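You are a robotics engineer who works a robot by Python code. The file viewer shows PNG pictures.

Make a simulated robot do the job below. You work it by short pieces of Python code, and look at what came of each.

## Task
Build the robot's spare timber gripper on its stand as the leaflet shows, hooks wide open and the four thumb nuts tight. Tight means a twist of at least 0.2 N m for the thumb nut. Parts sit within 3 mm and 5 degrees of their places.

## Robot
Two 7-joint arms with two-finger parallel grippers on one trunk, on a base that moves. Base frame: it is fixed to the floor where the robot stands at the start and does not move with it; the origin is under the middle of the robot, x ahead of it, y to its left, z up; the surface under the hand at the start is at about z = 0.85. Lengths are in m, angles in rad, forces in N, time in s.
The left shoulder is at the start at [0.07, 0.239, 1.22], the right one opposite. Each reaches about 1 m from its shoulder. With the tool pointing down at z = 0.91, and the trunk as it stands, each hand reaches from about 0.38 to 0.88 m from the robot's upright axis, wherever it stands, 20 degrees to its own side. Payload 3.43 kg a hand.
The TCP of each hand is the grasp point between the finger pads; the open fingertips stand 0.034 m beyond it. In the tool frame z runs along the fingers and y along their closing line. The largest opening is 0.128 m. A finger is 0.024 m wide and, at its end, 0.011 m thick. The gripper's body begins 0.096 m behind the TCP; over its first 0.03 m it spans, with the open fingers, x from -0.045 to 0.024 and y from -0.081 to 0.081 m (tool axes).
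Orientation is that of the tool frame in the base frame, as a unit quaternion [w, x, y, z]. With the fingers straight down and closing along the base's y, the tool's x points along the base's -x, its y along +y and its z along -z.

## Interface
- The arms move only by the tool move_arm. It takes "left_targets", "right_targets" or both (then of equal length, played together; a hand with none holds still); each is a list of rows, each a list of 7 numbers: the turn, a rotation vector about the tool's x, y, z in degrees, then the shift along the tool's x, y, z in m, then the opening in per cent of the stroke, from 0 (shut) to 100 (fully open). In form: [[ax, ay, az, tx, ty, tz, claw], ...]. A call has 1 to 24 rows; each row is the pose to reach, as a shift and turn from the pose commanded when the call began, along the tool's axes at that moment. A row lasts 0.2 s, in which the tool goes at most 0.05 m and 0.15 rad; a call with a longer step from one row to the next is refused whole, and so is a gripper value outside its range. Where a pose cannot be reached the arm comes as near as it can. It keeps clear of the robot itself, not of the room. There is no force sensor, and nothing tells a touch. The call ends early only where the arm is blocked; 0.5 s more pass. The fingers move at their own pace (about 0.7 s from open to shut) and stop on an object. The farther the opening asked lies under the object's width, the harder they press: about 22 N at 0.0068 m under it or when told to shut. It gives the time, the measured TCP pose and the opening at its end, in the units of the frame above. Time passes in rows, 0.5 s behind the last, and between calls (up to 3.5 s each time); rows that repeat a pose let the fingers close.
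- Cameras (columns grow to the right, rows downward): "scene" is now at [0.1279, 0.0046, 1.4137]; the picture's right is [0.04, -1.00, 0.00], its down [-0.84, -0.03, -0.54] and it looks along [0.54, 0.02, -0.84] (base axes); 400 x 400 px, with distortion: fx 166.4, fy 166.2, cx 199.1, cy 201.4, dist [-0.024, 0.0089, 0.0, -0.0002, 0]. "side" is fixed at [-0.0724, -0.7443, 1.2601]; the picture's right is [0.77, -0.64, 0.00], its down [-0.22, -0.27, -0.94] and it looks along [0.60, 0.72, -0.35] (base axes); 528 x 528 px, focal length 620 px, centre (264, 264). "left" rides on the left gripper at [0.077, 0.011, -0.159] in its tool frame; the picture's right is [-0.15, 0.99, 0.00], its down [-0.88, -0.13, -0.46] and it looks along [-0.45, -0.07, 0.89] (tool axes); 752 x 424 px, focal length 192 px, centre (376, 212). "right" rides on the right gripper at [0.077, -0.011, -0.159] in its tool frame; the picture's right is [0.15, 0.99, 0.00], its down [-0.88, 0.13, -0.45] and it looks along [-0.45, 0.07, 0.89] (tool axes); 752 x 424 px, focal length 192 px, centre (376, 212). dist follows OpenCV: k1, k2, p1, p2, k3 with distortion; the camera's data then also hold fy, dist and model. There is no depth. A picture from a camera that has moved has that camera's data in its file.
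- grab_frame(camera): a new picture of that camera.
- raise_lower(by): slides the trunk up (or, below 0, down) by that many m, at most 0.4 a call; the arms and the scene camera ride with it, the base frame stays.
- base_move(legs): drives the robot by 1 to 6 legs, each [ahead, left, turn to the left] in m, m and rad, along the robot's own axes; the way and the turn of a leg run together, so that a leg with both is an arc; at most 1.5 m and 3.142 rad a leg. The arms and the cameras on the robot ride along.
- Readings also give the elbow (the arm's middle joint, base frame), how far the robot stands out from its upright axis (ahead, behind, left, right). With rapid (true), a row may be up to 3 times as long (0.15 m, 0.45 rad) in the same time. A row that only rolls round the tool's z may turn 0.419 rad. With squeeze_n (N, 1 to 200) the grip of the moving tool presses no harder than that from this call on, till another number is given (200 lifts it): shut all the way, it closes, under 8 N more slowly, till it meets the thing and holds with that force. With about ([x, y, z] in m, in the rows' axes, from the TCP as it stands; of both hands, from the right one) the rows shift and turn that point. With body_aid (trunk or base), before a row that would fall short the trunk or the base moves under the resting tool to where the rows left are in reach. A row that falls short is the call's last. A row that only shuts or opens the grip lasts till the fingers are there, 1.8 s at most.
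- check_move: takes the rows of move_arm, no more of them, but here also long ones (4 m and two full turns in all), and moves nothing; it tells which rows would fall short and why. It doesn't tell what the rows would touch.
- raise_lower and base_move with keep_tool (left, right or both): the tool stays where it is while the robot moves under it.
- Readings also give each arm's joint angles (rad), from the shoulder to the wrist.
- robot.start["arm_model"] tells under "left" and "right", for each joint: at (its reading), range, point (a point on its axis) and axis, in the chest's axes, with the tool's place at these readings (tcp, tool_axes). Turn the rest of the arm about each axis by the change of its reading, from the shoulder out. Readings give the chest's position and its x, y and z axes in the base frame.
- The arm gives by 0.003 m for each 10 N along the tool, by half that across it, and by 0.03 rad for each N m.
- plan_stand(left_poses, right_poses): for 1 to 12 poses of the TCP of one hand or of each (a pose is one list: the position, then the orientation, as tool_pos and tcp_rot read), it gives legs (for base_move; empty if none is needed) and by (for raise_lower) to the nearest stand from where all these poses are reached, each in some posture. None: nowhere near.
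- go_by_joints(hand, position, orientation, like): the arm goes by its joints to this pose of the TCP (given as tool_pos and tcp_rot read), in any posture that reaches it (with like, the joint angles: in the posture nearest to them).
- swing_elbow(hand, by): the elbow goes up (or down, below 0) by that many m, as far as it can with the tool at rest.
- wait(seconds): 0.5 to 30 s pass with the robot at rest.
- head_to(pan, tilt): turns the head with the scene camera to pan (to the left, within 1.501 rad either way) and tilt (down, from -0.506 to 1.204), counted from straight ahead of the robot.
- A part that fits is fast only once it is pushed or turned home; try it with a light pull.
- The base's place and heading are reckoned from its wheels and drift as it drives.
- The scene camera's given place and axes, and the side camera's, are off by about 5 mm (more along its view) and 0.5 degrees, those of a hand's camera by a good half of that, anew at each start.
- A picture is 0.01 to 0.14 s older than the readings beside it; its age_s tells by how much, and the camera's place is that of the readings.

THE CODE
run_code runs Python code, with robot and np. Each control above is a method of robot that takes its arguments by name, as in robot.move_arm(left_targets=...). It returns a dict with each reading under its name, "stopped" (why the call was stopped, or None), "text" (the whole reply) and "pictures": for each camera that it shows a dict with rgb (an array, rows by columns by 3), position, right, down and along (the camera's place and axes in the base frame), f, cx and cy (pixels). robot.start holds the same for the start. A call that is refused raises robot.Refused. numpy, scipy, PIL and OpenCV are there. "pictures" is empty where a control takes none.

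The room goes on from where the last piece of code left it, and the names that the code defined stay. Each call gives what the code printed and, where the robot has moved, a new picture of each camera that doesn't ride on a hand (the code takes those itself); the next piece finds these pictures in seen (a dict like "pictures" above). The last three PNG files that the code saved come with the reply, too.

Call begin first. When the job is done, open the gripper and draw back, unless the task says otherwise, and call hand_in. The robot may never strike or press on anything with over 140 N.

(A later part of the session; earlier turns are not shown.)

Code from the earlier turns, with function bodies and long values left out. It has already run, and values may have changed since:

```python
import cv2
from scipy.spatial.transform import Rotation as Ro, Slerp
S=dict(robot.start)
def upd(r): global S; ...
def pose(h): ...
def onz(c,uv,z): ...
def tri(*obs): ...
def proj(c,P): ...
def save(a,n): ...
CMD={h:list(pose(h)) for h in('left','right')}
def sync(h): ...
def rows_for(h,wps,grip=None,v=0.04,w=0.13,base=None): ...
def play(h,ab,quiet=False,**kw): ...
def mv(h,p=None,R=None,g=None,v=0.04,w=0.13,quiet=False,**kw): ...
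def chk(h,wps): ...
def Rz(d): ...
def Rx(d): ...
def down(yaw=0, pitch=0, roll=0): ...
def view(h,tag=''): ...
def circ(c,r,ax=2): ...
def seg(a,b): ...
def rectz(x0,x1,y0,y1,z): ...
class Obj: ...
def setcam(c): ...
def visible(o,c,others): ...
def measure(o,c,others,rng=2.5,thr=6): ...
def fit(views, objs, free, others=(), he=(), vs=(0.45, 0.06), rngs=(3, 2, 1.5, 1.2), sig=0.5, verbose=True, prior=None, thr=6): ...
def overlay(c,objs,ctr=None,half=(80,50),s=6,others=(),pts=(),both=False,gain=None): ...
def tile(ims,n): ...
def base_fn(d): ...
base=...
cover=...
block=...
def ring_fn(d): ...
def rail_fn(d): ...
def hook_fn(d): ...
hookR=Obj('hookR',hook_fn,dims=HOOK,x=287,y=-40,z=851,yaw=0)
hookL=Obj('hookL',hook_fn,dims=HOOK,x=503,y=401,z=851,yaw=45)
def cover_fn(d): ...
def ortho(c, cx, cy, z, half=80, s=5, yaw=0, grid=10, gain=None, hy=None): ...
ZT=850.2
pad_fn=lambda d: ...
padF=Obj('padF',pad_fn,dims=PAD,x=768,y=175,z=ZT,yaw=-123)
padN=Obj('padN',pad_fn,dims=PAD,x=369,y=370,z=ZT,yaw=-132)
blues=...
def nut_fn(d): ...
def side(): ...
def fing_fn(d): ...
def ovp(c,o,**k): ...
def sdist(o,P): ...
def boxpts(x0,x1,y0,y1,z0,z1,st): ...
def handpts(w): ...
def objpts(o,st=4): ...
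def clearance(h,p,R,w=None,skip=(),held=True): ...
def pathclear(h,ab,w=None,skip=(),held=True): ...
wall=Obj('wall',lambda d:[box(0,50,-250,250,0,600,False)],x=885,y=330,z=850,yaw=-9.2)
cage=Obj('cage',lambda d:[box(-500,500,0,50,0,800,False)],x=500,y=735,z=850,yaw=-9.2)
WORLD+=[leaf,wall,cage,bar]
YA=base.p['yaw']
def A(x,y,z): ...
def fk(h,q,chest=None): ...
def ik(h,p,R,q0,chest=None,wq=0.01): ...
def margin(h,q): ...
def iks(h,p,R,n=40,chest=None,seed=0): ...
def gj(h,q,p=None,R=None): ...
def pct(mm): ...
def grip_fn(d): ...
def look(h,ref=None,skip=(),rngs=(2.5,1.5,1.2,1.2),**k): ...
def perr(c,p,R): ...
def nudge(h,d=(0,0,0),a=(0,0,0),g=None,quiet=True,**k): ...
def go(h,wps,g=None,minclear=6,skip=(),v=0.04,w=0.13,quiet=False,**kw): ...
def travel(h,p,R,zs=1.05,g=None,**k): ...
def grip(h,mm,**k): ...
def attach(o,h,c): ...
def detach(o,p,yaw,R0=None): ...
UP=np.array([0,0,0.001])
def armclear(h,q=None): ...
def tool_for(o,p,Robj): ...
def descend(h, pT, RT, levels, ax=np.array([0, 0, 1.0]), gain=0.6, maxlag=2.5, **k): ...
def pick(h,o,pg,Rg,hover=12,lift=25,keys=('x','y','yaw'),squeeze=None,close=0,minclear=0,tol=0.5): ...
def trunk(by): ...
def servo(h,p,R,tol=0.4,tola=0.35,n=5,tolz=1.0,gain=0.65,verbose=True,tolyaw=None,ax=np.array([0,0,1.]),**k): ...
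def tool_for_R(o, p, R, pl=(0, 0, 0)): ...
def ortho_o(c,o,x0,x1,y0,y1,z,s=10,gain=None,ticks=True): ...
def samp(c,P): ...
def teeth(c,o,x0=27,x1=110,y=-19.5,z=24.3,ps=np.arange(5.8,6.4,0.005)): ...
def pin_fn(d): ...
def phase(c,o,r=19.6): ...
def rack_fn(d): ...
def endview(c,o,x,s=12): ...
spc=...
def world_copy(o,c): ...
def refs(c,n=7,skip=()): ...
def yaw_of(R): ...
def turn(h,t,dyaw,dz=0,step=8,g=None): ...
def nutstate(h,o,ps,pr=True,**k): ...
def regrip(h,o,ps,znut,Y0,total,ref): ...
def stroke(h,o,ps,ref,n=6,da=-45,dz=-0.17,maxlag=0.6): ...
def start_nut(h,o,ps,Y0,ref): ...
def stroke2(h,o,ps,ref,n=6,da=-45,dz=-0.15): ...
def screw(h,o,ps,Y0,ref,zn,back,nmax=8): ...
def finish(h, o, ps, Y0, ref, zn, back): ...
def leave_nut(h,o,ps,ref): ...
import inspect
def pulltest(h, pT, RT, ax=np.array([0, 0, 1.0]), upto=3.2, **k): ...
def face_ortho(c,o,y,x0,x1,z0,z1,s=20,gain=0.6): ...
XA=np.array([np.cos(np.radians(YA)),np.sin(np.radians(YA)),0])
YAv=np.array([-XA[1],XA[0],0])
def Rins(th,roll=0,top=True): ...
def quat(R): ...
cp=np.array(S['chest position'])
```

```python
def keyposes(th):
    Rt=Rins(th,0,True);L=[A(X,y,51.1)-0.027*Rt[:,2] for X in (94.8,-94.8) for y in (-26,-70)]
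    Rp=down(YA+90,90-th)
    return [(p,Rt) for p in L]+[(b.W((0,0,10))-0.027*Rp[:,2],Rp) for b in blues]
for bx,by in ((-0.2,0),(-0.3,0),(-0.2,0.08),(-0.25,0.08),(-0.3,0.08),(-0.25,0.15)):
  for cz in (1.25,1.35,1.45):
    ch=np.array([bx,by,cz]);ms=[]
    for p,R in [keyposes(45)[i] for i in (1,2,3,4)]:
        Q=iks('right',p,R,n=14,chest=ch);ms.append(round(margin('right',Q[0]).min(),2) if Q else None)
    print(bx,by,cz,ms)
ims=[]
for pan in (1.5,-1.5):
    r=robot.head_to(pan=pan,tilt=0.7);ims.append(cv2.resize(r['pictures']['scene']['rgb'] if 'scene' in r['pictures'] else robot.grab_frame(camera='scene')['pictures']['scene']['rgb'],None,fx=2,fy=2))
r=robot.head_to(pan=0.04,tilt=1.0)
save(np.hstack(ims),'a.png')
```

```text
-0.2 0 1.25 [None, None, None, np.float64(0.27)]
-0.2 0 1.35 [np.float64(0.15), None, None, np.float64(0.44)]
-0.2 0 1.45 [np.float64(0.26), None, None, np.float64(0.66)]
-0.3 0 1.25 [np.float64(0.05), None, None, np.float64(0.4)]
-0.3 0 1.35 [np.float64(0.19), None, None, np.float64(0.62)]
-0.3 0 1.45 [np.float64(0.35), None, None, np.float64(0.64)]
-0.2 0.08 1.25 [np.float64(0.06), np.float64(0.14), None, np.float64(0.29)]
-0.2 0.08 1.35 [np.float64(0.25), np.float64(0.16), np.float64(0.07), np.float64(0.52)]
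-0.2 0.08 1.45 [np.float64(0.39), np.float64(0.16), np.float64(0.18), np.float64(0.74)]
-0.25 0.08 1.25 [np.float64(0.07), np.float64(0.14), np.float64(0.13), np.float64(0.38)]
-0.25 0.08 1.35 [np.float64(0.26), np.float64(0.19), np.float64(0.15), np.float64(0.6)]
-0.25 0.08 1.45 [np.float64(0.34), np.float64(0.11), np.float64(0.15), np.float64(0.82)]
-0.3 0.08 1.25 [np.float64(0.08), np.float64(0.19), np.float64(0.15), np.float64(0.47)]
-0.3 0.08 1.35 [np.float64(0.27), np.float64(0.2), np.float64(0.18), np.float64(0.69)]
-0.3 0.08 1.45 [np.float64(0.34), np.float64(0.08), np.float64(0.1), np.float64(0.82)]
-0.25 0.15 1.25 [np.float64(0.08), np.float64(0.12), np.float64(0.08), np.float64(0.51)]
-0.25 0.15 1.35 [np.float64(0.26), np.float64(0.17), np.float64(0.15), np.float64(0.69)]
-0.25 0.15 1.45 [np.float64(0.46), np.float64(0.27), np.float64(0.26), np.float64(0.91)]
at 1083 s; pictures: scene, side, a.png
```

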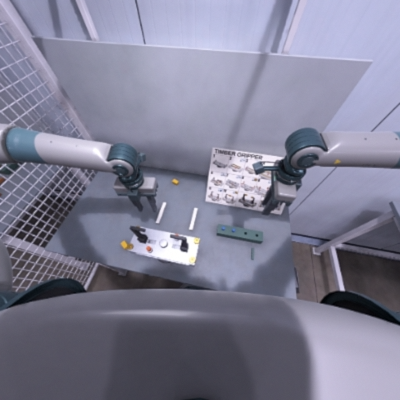

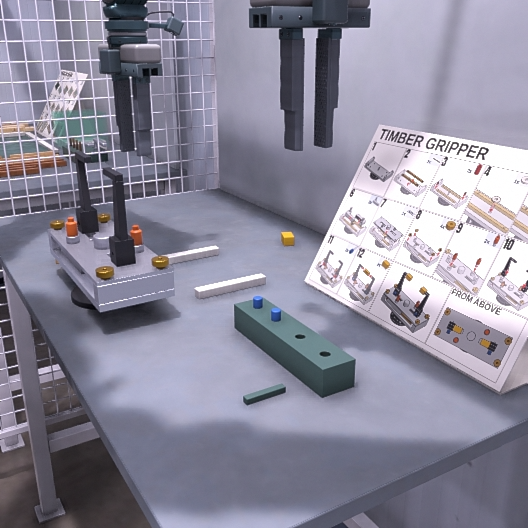

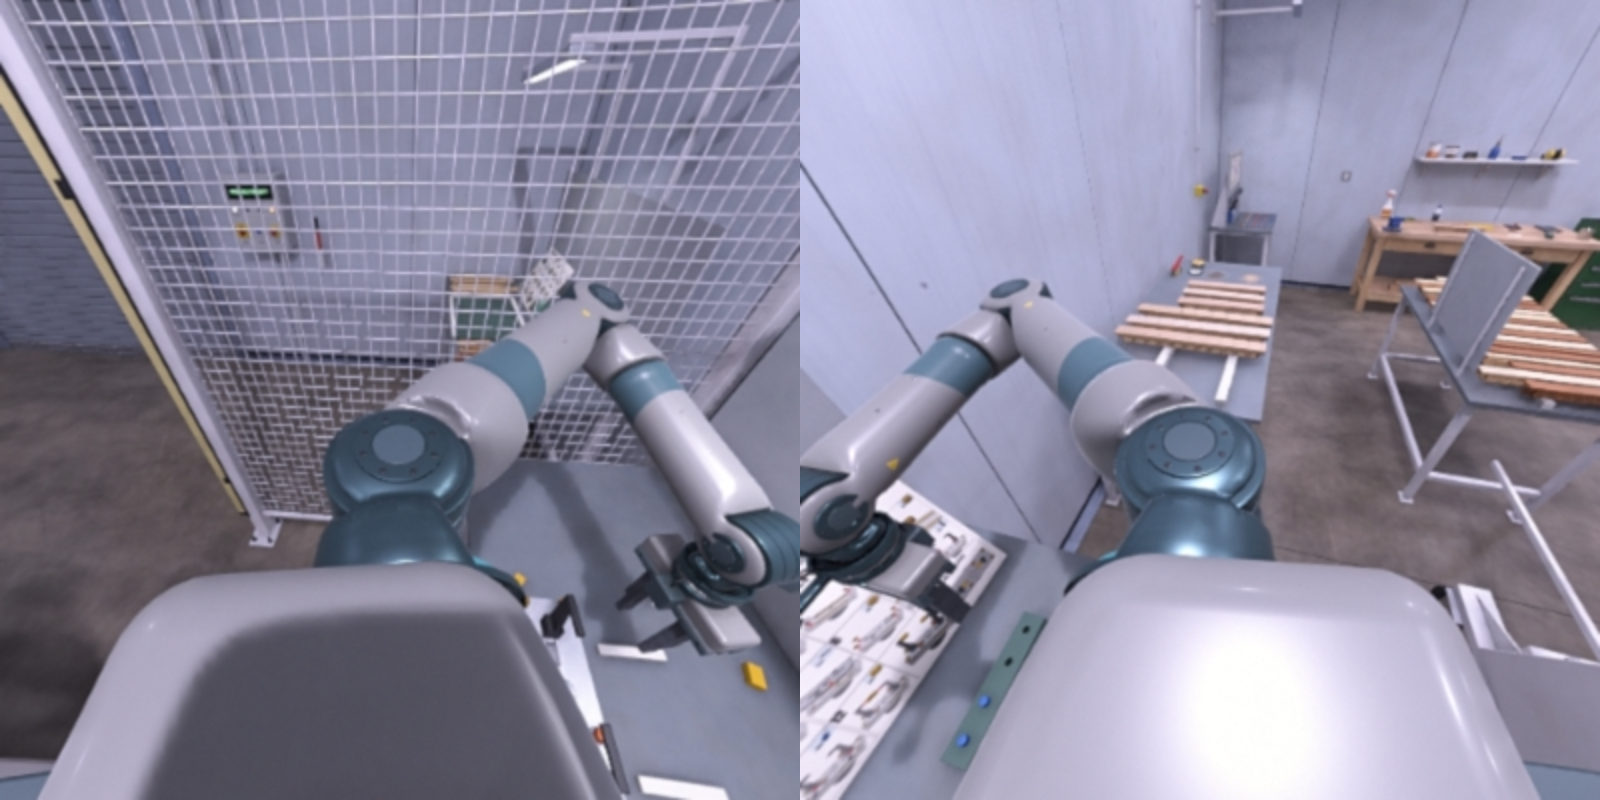

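```python
h='right'
go(h,[(np.array([0.36,-0.42,1.22]),down(YA)),(np.array([0.12,-0.66,1.25]),down(-100))],g=pct(100))
ca=view(h);setcam(ca)
print(chk(h,[(np.array([-0.02,-0.66,1.25]),down(-180,40))])['text'])
save(cv2.resize(ca['rgb'],None,fx=2,fy=2,interpolation=cv2.INTER_CUBIC),'a.png')
print(S['right_elbow'],S['stands out'])
```

```text
clear [(247.3, 'blue1'), (250.9, 'block'), (264.6, 'blue0')]
right at [ 0.1206 -0.6625  1.2528] err mm [ 0.6 -2.5  2.8] deg [0.09 0.07 0.43] w 0.1004
every row is in reach
[-0.2041, -0.5694, 1.448] [0.549, 0.299, 0.615, 0.71]
at 1088 s; pictures: scene, side, a.png
```

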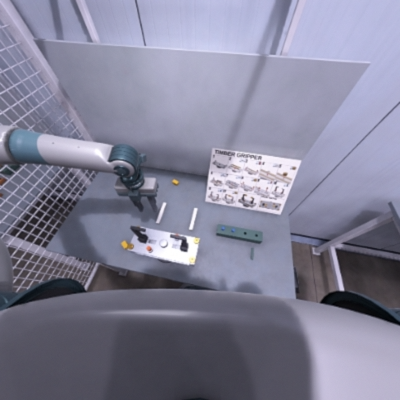

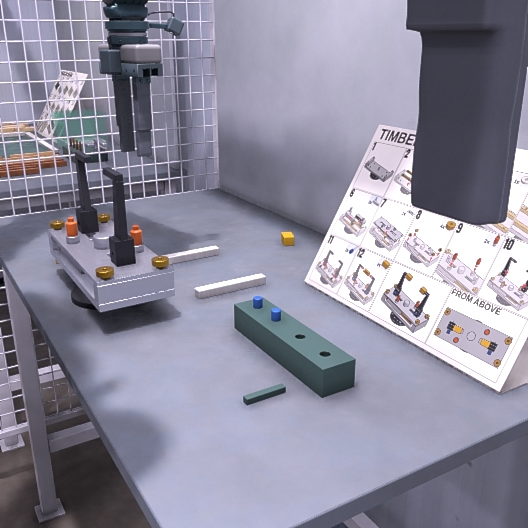

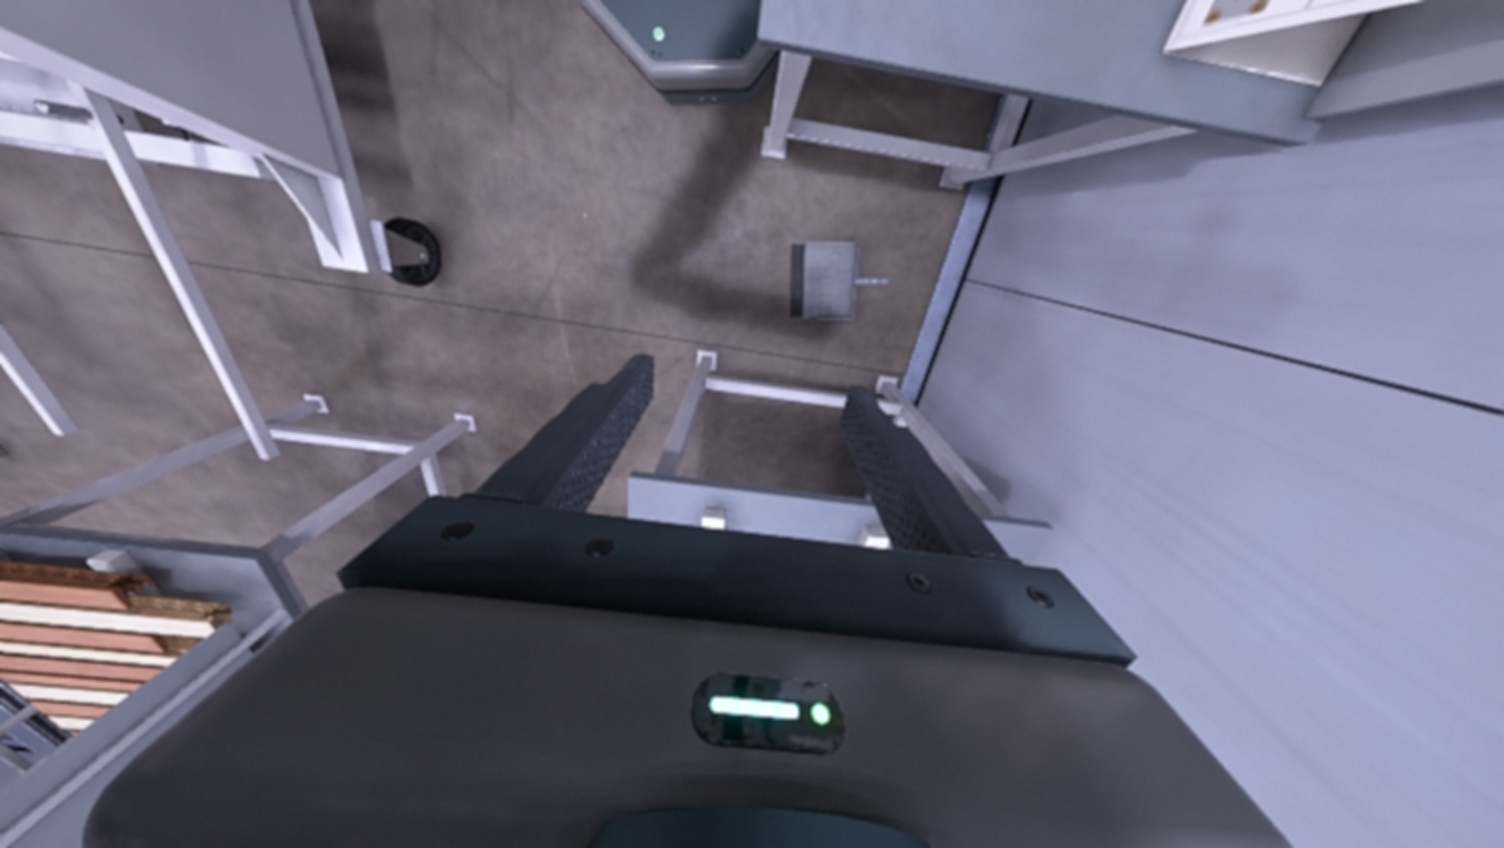

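```python
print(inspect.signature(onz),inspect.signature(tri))
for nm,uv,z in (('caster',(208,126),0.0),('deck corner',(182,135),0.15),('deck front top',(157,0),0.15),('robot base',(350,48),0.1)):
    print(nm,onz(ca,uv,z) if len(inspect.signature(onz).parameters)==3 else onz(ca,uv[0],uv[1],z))
go(h,[(np.array([0.25,-0.55,1.25]),down(-100,-25))])
cb=view(h);setcam(cb)
save(cv2.resize(cb['rgb'],None,fx=2,fy=2,interpolation=cv2.INTER_CUBIC),'a.png')
print(S['right_elbow'])
```

```text
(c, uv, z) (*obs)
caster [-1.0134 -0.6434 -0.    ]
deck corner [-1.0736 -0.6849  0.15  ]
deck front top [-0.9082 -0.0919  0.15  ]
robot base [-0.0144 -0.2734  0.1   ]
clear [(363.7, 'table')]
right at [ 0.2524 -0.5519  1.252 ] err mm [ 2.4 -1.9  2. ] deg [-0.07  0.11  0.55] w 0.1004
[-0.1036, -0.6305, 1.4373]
at 1089 s; pictures: scene, side, a.png
```

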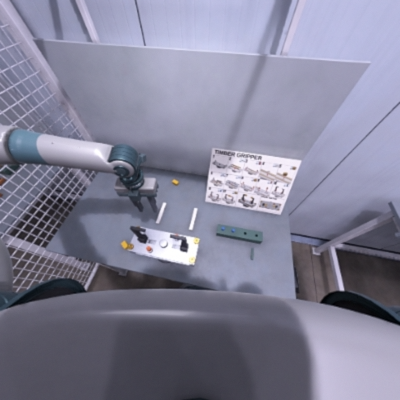

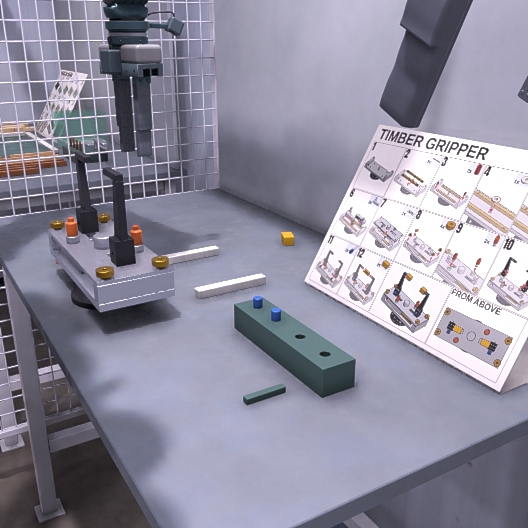

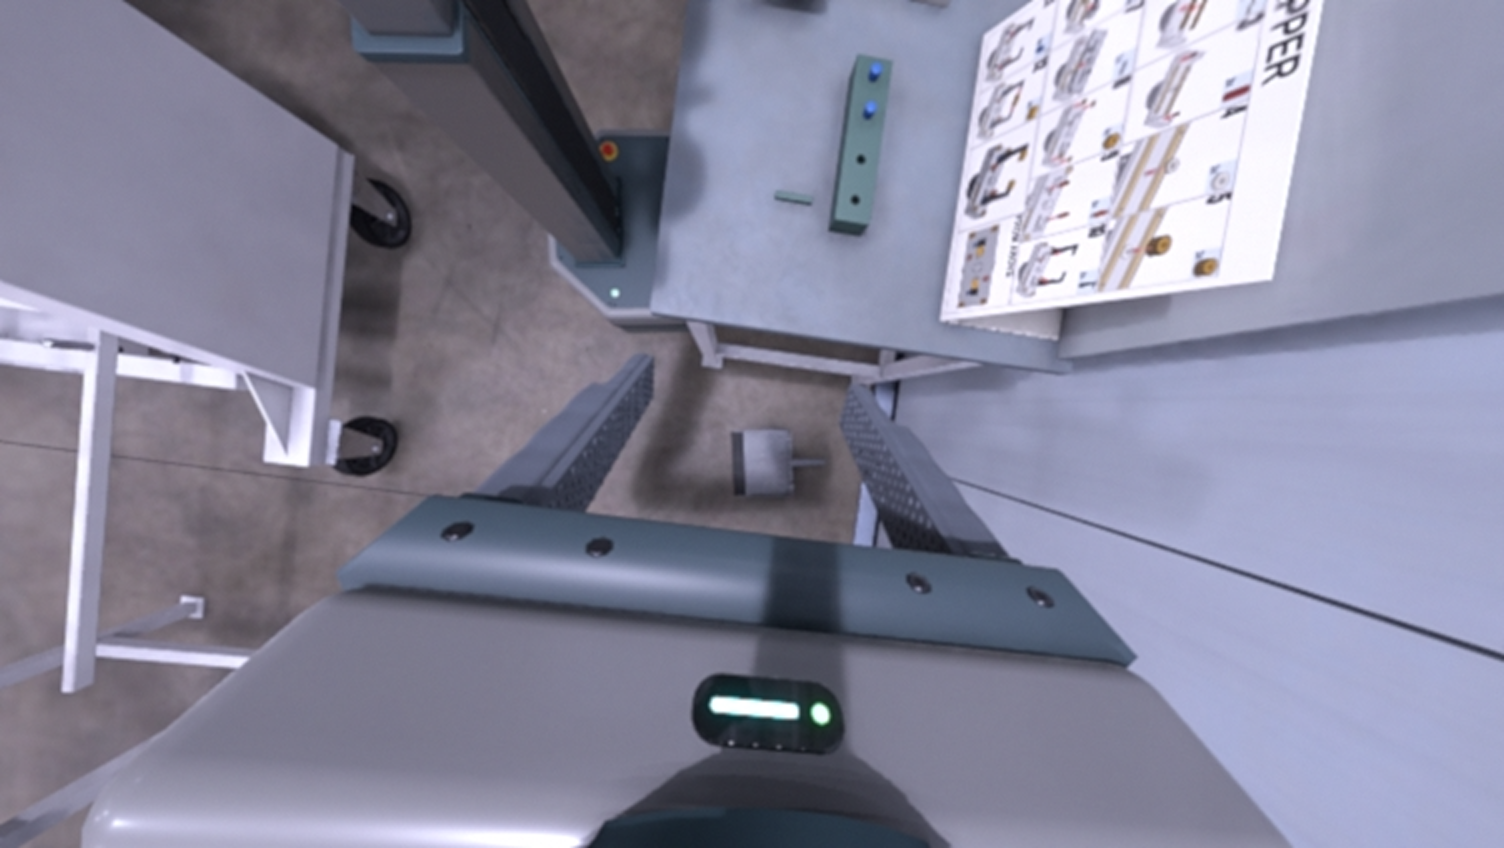

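```python
for uv in ((177,78),(163,232)): print([np.round(onz(cb,uv,z),2) for z in (0.15,0.25,0.3)])
print(tri((ca,(182,135)),(cb,(155,232))))
go(h,[(np.array([0.40,-0.40,1.30]),down(YA))],g=pct(30))
print(padF.p,padF.d,padF.prims())
pg=padF.W((0,0,padF.d.get('H',18.5)/2))+27*UP if 'H' in padF.d else None
print(pg)
for cz in (1.2,1.25,1.3,1.35,1.4,1.45):
    ch=np.array([0.006,0,cz]);q,e=ik('left',np.array([0.7603,0.175,0.888]),down(-122.65),np.array(S['left_joint angles']),ch)
    print(cz,np.round(q,2),round(e,4),np.round(fk('left',q,ch)[2][3],2))
```

```text
[array([-0.87,  0.25,  0.15]), array([-0.79,  0.19,  0.25]), array([-0.74,  0.16,  0.3 ])]
[array([-1.02, -0.69,  0.15]), array([-0.92, -0.68,  0.25]), array([-0.87, -0.67,  0.3 ])]
(array([-1.0768, -0.6872,  0.1451]), array([0.0023, 0.0023]))
clear [(366.6, 'table')]
right at [ 0.4022 -0.4011  1.3002] err mm [ 2.2 -1.1  0.2] deg [ 0.   -0.   -0.06] w 0.0302
{'x': np.float64(760.3283621339206), 'y': np.float64(175.02222004523378), 'z': 850.2, 'yaw': np.float64(-122.64657214360307), 'rx': 0, 'ry': 0} {'L': np.float64(35.28689018667608), 'W': np.float64(21.60982993379656), 'H': np.float64(18.64785702957345)} [('box', array([-17.6434, -10.8049,   0.    ]), array([17.6434, 10.8049, 18.6479]), True)]
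[0.7603 0.175  0.8865]
1.2 [ 1.56  0.36 -1.8   1.05  1.68 -1.36 -1.46] 0.0 [0.48 0.36 1.19]
1.25 [ 1.49  0.34 -1.8   1.    1.65 -1.31 -1.48] 0.0 [0.48 0.35 1.21]
1.3 [ 1.41  0.31 -1.8   0.93  1.62 -1.25 -1.51] 0.0 [0.48 0.34 1.23]
1.35 [ 1.33  0.26 -1.8   0.82  1.6  -1.2  -1.56] 0.0002 [0.48 0.32 1.24]
1.4 [ 1.25  0.2  -1.78  0.66  1.59 -1.15 -1.65] 0.0 [0.47 0.29 1.26]
1.45 [ 1.15  0.06 -1.75  0.33  1.62 -1.11 -1.84] 0.0 [0.46 0.23 1.27]
at 1092 s; pictures: scene, side
```

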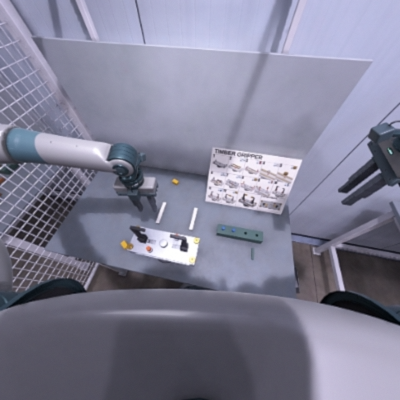

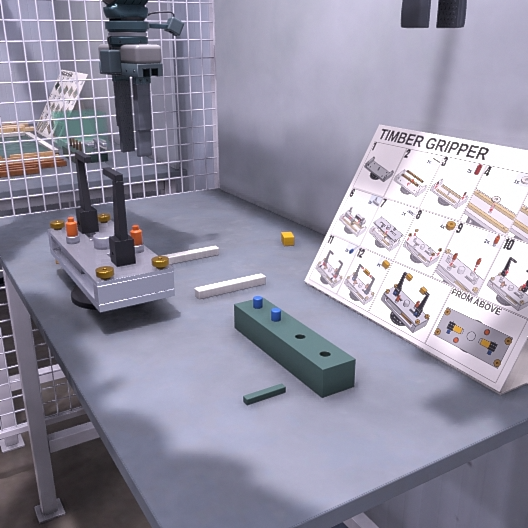

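```python
h='left'
go(h,[(np.array([0.60,0.27,1.17]),down(-122.65))],g=pct(38))
trunk(-0.09)
print(S['chest position'],CMD['left'][0],CMD['right'][0])
print(wall.p,wall.prims())
pg=padF.W((0,0,37));Rg=down(-122.65)
print(clearance(h,pg,Rg,w=38)[:4])
go(h,[(np.array([0.68,0.21,0.98]),Rg)])
c1=look(h,ref=[spc,block,base,cover,padF])
save(overlay(c1,[wall,padF,spc],None,None,2,others=WORLD),'a.png')
print(armclear(h))
```

```text
clear [(71.5, 'hookL'), (124.8, 'rackA'), (125.3, 'hookR')]
left at [0.5984 0.2686 1.1721] err mm [-1.6 -1.4  2.1] deg [-0.25 -0.27 -0.22] w 0.0379
trunk [0.0039, -0.0011, 1.367] [array([-0.2, -0.8,  3.4]), array([ 0.8, -1.3, -0.4])]
[0.0039, -0.0011, 1.367] [0.6  0.27 1.08] [ 0.4  -0.4   1.21]
{'x': 885, 'y': 330, 'z': 850, 'yaw': -9.2, 'rx': 0, 'ry': 0} [('box', array([   0., -250.,    0.]), array([ 50., 250., 600.]), False)]
[(3.0, 'table'), (8.2, 'padF'), (11.8, 'wall'), (121.1, 'spacers')]
clear [(89.7, 'padF'), (90.1, 'spacers'), (95.8, 'table')]
left at [0.6823 0.2055 0.9833] err mm [ 2.3 -4.5  3.3] deg [-0.1  -0.05 -0.12] w 0.0379
[(120, 'wall'), (197, 'hookL'), (212, 'leaf')]
at 1098 s; pictures: scene, side, a.png
```

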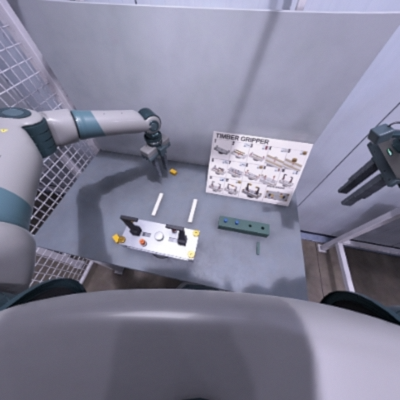

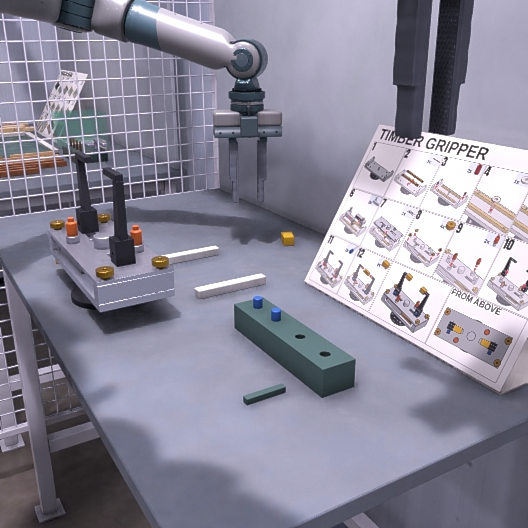

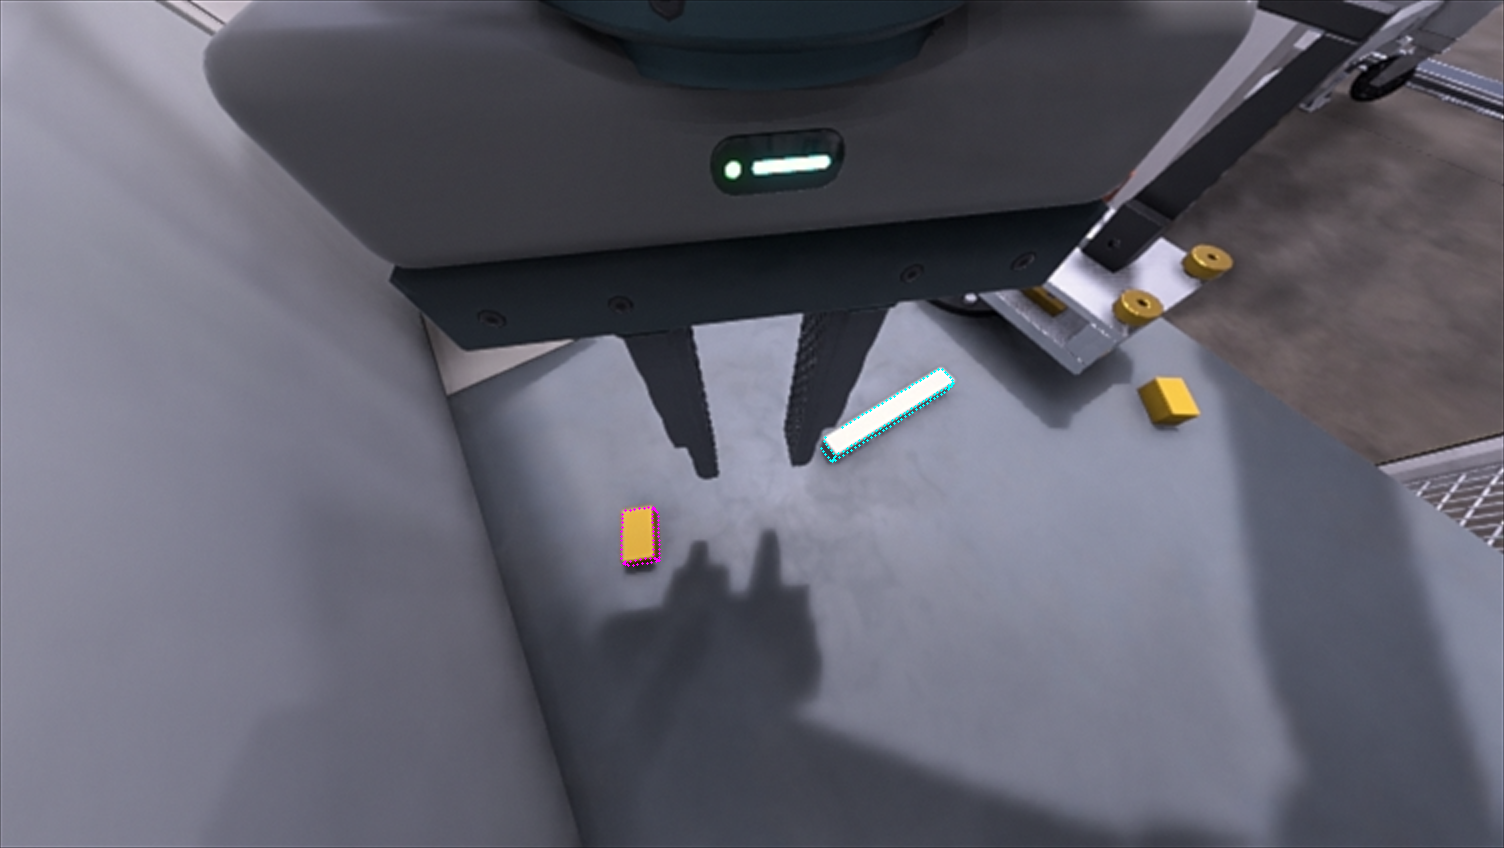

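```python
for (x,y) in ((450,400),(515,620),(580,845)):
    P=onz(c1,(751.5-x/2-0.25,423.5-y/2-0.25),ZT/1000);print(np.round(P,4),np.round(wall.L(P),1))
# slanted view of the open end: camera displaced towards the open end
Rv=down(-122.65,32)
pv=padF.W((-25,-45,62))
print(clearance(h,pv,Rv)[:3])
Rv=down(-100,35);pv=padF.W((-10,-25,70));print(clearance(h,pv,Rv)[:3])
```

```text
[ 0.8219 -0.0367  0.8502] [  -3.6 -372.     0.2]
[0.8564 0.1627 0.8502] [  -1.4 -169.7    0.2]
[0.879  0.2891 0.8502] [  0.6 -41.3   0.2]
[(9.2, 'padF'), (9.9, 'wall'), (26.8, 'table')]
[(16.6, 'padF'), (32.6, 'wall'), (35.3, 'table')]
at 1098 s; pictures: none, as the robot has not moved
```

```python
wall.p['x']-=2
go(h,[(np.array([0.72,0.22,0.96]),down(-105,20)),(pv,Rv)],v=0.025)
c2=look(h,ref=[spc,block,base,cover,padF])
print(armclear(h))
fit([c1,c2],[padF,spc,block,base],{padF:['x','y','yaw','L','W','H']},others=WORLD)
save(overlay(c2,[padF],padF.W((0,0,9)),(35,30),12,both=True,others=WORLD),'a.png')
def end_ortho(c,o,x,s=25,ext=(-16,16,-5,24)):
    ys=np.arange(ext[0],ext[1],1/s);zs=np.arange(ext[3],ext[2],-1/s);Y,Z=np.meshgrid(ys,zs)
    P=o.W(np.stack([np.full(Y.size,x),Y.ravel(),Z.ravel()],1),c);uv=proj(c,P).reshape(Y.shape+(2,)).astype(np.float32)
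    im=cv2.remap(c['rgb'],uv[...,0],uv[...,1],cv2.INTER_CUBIC).copy()
    for y in range(-15,16,5): cv2.line(im,(int((y-ext[0])*s),0),(int((y-ext[0])*s),15),(255,0,0),1)
    for z in range(0,21,5): cv2.line(im,(0,int((ext[3]-z)*s)),(15,int((ext[3]-z)*s)),(255,0,0),1)
    return im
save(end_ortho(c2,padF,-padF.d['L']/2),'b.png')
```

```text
clear [(16.6, 'padF'), (30.7, 'wall'), (35.3, 'table')]
left at [0.7452 0.1961 0.9226] err mm [ 0.5 -0.8  2.4] deg [-0.01  0.06 -0.05] w 0.0379
[(51, 'wall'), (108, 'hookL'), (207, 'base')]
n 625 med|r| 0.20
  padF x=760.45(0.21) y=174.47(0.28) yaw=-122.05(0.40) L=35.67(0.31) W=21.35(0.19) H=18.49(0.33)
at 1101 s; pictures: scene, side, a.png, b.png
```

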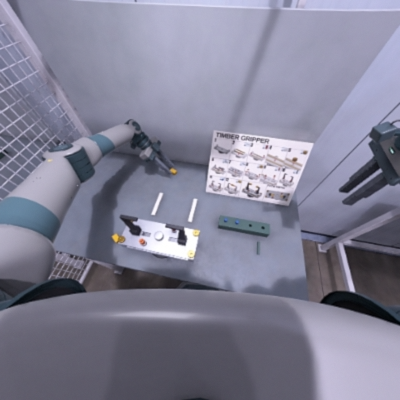

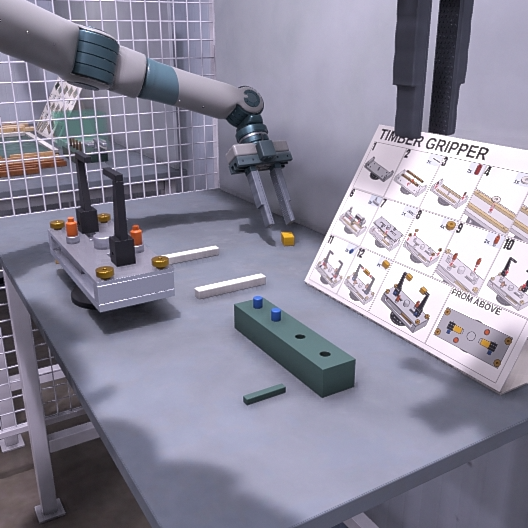

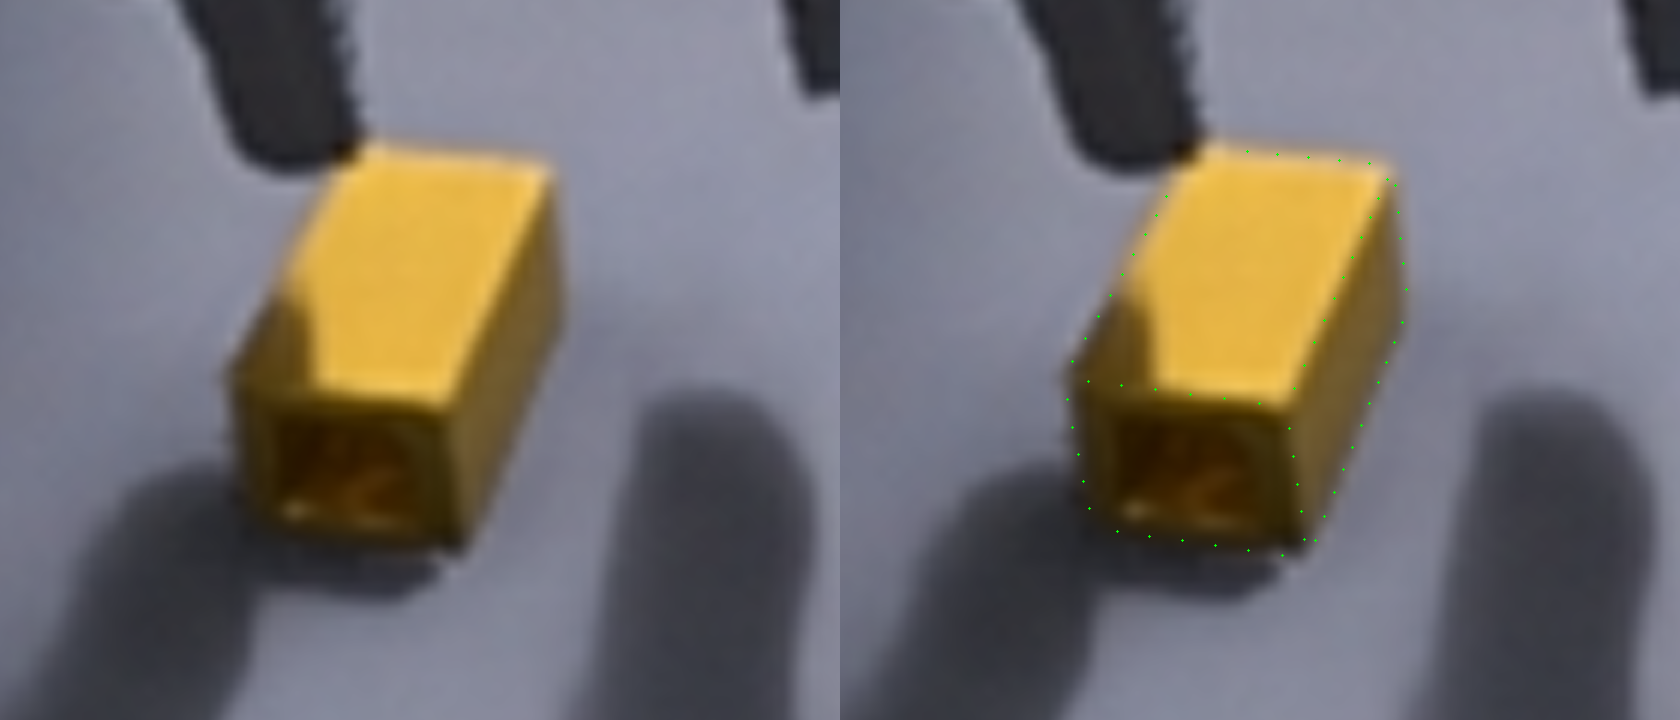

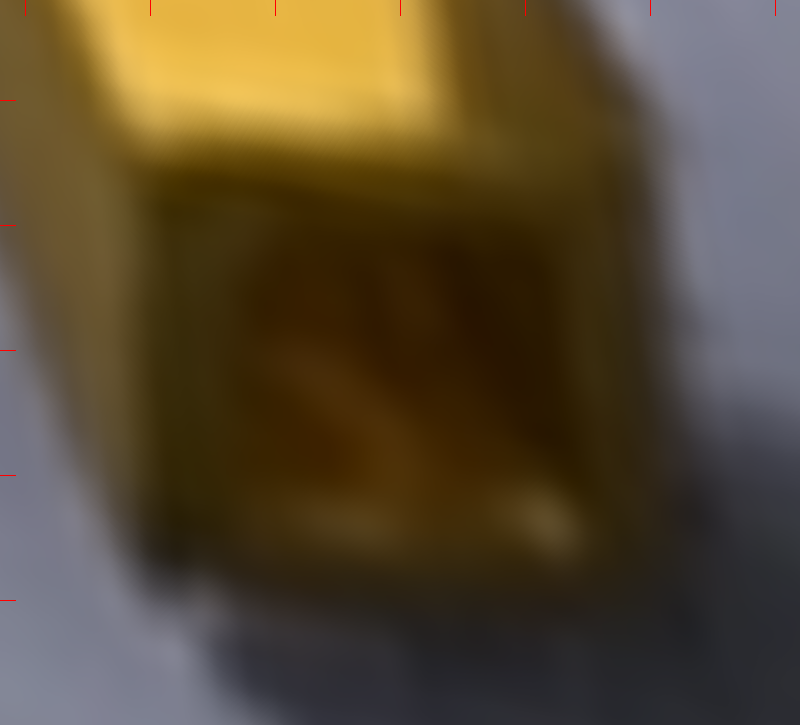

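```python
o=padF
pg=o.W((0,0,37));Rg=down(o.p['yaw'])
go(h,[(np.array([0.735,0.195,0.945]),down(-112,15)),(pg+26*UP,Rg)],v=0.025,minclear=5)
c3=look(h,ref=[spc,block,base,cover])
fit([c1,c2,c3],[padF,spc,block,base],{padF:['x','y','yaw','L','W','H']},others=WORLD)
pg=o.W((0,0,37));Rg=down(o.p['yaw'])
print(armclear(h))
c=pick(h,o,pg,Rg,hover=20,lift=30,keys=('x','y','yaw'))
save(overlay(c,[o],o.W((0,0,9),c),(35,30),12,both=True,others=WORLD),'a.png')
```

```text
clear [(9.5, 'wall'), (13.4, 'padF'), (29.0, 'table')]
left at [0.7601 0.1753 0.9157] err mm [-0.4  0.8  2.5] deg [ 0.06 -0.1  -0.05] w 0.0379
n 832 med|r| 0.20
  padF x=760.46(0.18) y=174.47(0.21) yaw=-122.39(0.31) L=35.65(0.24) W=21.28(0.14) H=18.51(0.31)
[(36, 'wall'), (138, 'hookL'), (151, 'leaf')]
clear [(9.4, 'padF'), (9.5, 'wall'), (23.0, 'table')]
left at [0.7607 0.1739 0.9096] err mm [ 0.2 -0.6  2.4] deg [-0.   -0.   -0.13] w 0.0379
  servo [ 0.22  1.06 -2.53] [-0.04 -0.07  0.13]
  servo [0.22 0.77 0.21] [-0.1  -0.17  0.3 ]
  servo [0.16 0.31 0.33] [-0.1  -0.15  0.27]
at grasp [-0.3542 -0.0157 -0.5098] [-0.0804 -0.1016  0.1488]
gripped 21.1 [ 0.1998 -0.1657 -0.006 ] [-0.1369 -0.1655  0.1259]
expected [-0.05  0.4  37.  ] w 0.0211
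n 64 med|r| 0.19
  padF x=0.22(0.19) y=-0.21(0.09) yaw=-0.80(0.44)
at 1107 s; pictures: scene, side, a.png
```

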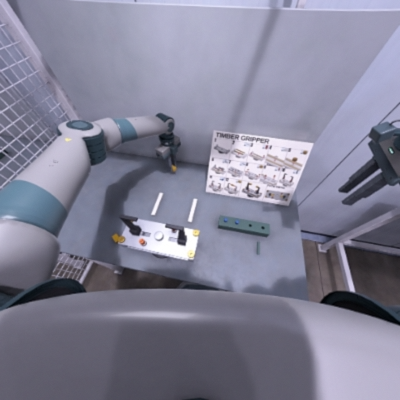

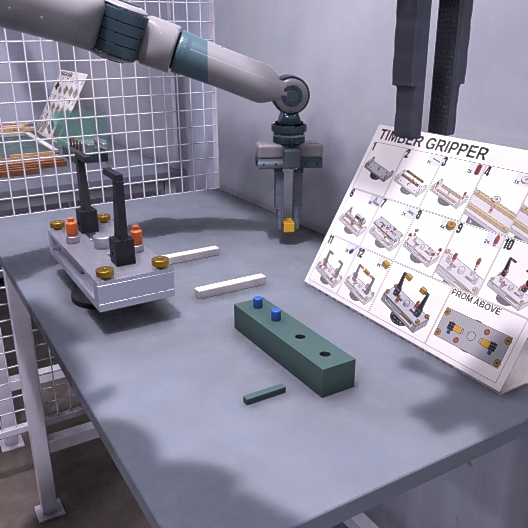

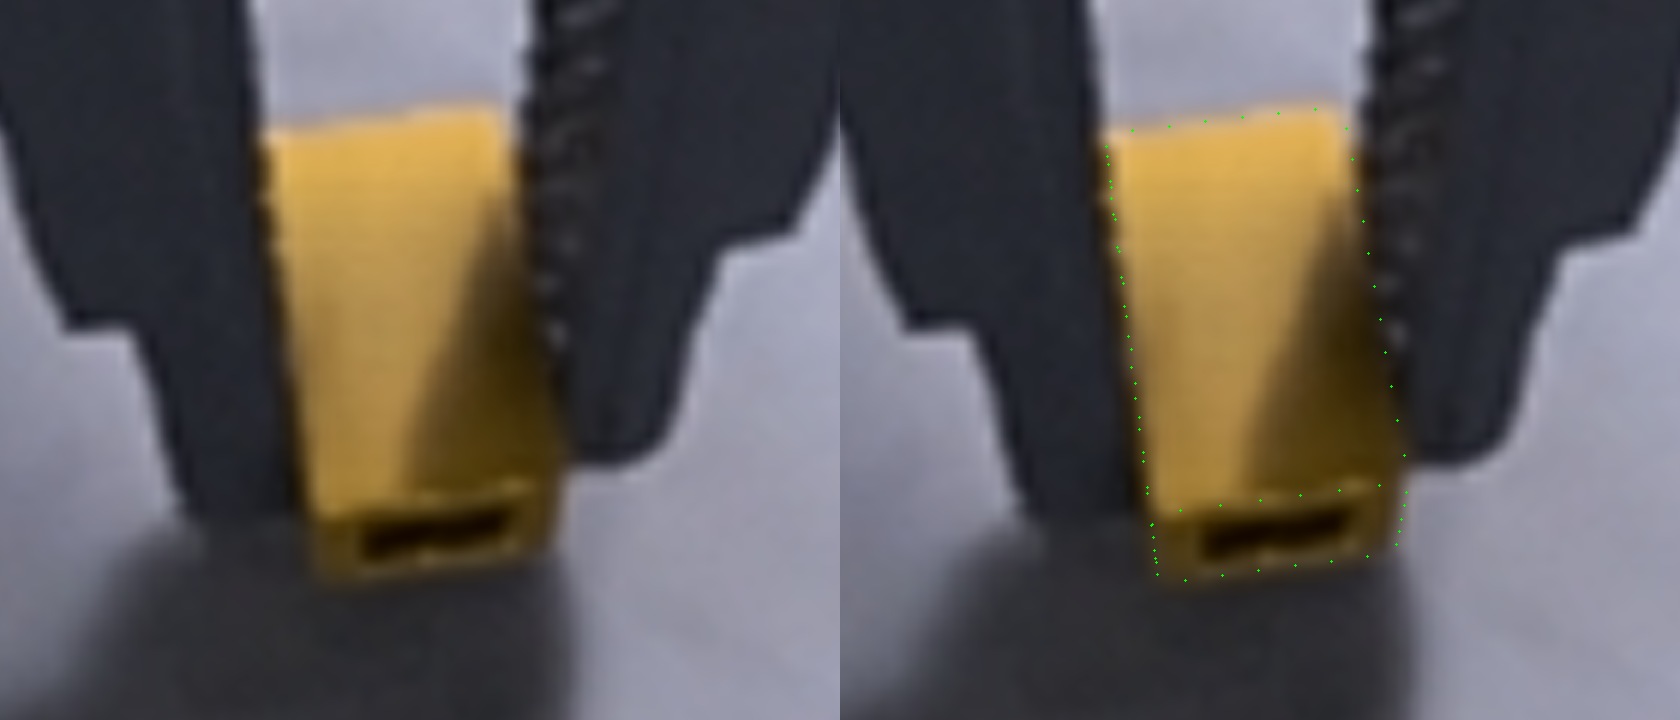

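```python
o.p.update(y=0,yaw=-0.15,x=0.1)
go(h,[(np.array([0.72,0.20,1.0]),Rg),(np.array([0.60,0.36,1.15]),down(-100))],v=0.04)
trunk(0.085)
print(S['chest position'],S['left_elbow'],S['right_elbow'],S['stands out'],S['robot x, y, heading'])
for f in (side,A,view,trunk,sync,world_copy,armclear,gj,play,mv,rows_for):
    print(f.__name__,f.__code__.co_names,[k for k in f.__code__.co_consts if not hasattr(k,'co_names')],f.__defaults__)
print([w.name for w in WORLD])
```

```text
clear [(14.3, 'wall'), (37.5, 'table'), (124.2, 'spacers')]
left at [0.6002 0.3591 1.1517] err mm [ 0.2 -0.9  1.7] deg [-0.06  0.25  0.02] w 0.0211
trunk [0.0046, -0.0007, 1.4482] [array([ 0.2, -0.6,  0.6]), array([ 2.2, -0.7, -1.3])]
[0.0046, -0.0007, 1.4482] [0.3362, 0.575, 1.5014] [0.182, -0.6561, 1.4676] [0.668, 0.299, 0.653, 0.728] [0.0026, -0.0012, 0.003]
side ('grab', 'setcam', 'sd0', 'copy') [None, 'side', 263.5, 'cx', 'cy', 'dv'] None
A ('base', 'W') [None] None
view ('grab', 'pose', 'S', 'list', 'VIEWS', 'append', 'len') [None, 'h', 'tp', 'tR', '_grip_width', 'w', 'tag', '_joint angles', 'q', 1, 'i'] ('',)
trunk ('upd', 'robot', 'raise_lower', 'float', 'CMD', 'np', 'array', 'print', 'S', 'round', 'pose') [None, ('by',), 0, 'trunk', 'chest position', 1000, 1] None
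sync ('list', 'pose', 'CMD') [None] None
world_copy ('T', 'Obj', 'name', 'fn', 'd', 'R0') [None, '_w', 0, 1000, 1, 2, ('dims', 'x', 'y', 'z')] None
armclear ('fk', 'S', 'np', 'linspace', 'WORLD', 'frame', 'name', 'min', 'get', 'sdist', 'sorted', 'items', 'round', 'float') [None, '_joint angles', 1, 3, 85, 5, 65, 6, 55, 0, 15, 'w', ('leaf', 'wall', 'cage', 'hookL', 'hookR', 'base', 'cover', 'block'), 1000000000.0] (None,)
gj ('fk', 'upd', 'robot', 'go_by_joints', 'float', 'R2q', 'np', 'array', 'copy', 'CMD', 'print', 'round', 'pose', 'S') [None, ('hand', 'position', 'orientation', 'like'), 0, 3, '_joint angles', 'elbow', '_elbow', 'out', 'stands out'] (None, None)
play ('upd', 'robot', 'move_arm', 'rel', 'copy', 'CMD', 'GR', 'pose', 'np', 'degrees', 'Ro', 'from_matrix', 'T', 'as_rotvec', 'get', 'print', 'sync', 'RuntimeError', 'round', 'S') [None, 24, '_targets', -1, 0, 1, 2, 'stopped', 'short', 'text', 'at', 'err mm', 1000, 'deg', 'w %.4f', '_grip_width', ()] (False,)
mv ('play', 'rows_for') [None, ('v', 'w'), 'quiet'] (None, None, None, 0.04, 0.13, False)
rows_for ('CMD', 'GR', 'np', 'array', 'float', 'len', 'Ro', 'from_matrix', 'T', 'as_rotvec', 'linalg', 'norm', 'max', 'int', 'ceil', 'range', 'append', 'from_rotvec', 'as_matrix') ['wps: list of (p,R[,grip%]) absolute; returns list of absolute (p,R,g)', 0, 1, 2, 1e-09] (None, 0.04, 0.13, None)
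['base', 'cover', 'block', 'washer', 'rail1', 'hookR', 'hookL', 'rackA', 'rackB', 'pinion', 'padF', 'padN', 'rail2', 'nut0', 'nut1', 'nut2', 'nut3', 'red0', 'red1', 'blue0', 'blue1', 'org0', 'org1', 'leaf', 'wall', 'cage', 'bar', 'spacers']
at 1111 s; pictures: scene, side
```

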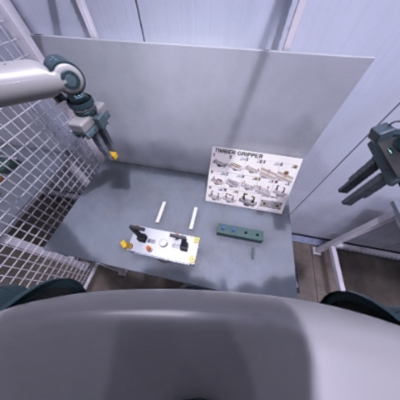

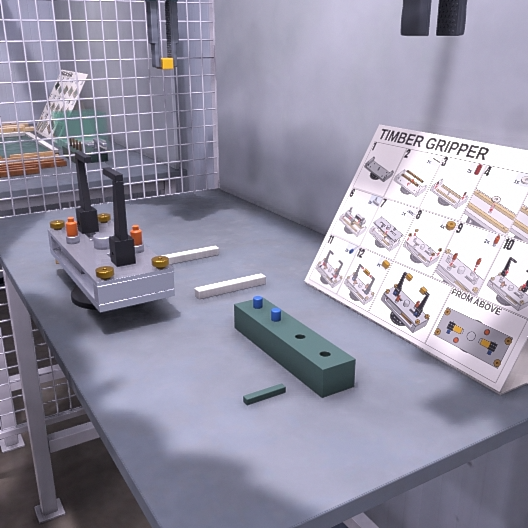

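```python
upd(robot.swing_elbow(hand='left',by=0.22));print(S['text'][:300]);print(S['left_elbow'],S['stands out'],S['left_joint angles'],pose('left')[0])
print(cage.p,cage.prims())
```

```text
time: 1112.3
left_tool_pos: [0.6008, 0.3589, 1.2373]
left_tcp_rot: [0.0, 0.766, 0.643, -0.001]
left_grip_width: 0.0211
left_joint angles: [2.239, 0.757, -2.55, 1.766, 2.004, -1.052, -1.089]
left_elbow: [0.3419, 0.5224, 1.6299]
left hand out of reach, approached as far as the arm can: row 1
right_too
[0.3419, 0.5224, 1.6299] [0.669, 0.299, 0.607, 0.729] [2.239, 0.757, -2.55, 1.766, 2.004, -1.052, -1.089] [0.6008 0.3589 1.2373]
{'x': 500, 'y': 735, 'z': 850, 'yaw': -9.2, 'rx': 0, 'ry': 0} [('box', array([-500.,    0.,    0.]), array([500.,  50., 800.]), False)]
at 1112 s; pictures: scene, side
```

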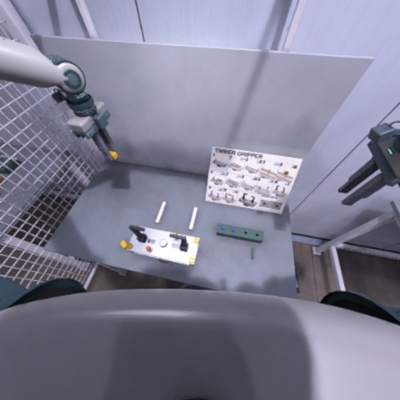

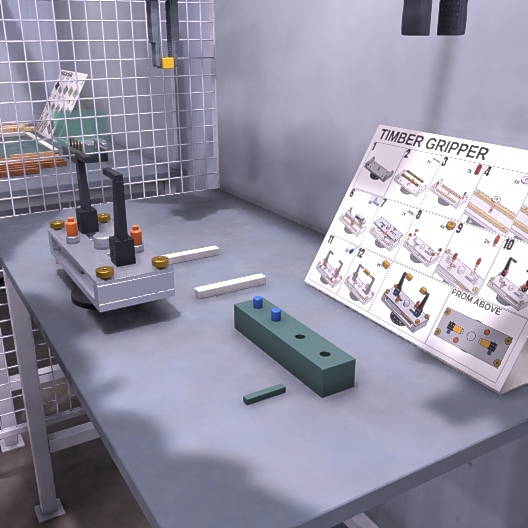

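```python
sync('left')
go('left',[(np.array([0.70,0.29,1.25]),down(-100))])
print(S['left_elbow'],S['stands out'])
upd(robot.swing_elbow(hand='left',by=0.12));sync('left');print(S['left_elbow'],S['stands out'],S['left_joint angles'])
go('right',[(np.array([0.52,-0.33,1.28]),down(-80))])
print(S['right_elbow'],S['stands out'],S['right_joint angles'])
```

```text
clear [(351.1, 'table')]
left at [0.701  0.2903 1.2481] err mm [ 1.   0.3 -1.9] deg [-0.    0.    0.02] w 0.0211
[0.4165, 0.4661, 1.5636] [0.769, 0.299, 0.552, 0.729]
[0.4176, 0.4158, 1.6339] [0.769, 0.299, 0.498, 0.73] [2.129, 0.463, -2.559, 1.408, 2.269, -1.051, -1.246]
clear [(395.8, 'table')]
right at [ 0.5177 -0.3308  1.2789] err mm [-2.3 -0.8 -1.1] deg [-0.07 -0.09  0.3 ] w 0.0302
[0.3081, -0.596, 1.468] [0.768, 0.299, 0.499, 0.672] [1.614, 1.056, -1.445, 2.065, -1.48, 1.703, -0.735]
at 1118 s; pictures: scene, side
```

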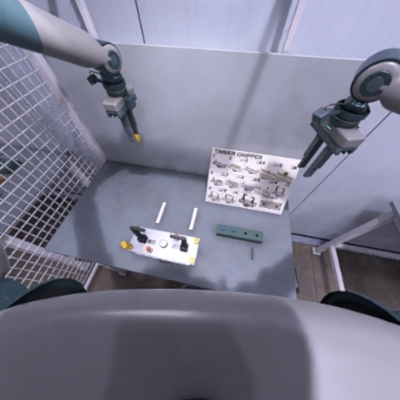

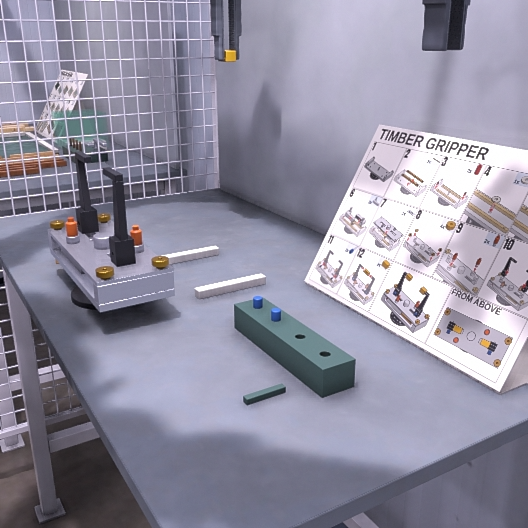

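```python
upd(robot.base_move(legs=[[-0.25,0,0]]));print(S['stopped'],S['robot x, y, heading'])
upd(robot.base_move(legs=[[0,0.18,0]]));print(S['stopped'],S['robot x, y, heading'],S['chest position'],S['left_elbow'])
sync('left');sync('right');print(CMD['left'][0],CMD['right'][0])
cl=view('left');setcam(cl);cr=view('right');setcam(cr)
save(overlay(cl,[base,cover,hookL,hookR,padN,spc],A(-50,0,30),(130,80),4,others=WORLD),'a.png')
save(overlay(cr,[base,cover,hookL,hookR,block,spc],A(150,50,0),(130,80),4,others=WORLD),'b.png')
```

```text
None [-0.2435, -0.0016, -0.007]
None [-0.2399, 0.1832, -0.007] [-0.2369, 0.1785, 1.4541] [0.174, 0.5903, 1.6362]
[0.4587 0.467  1.249 ] [ 0.2742 -0.1534  1.2804]
at 1122 s; pictures: scene, side, a.png, b.png
```

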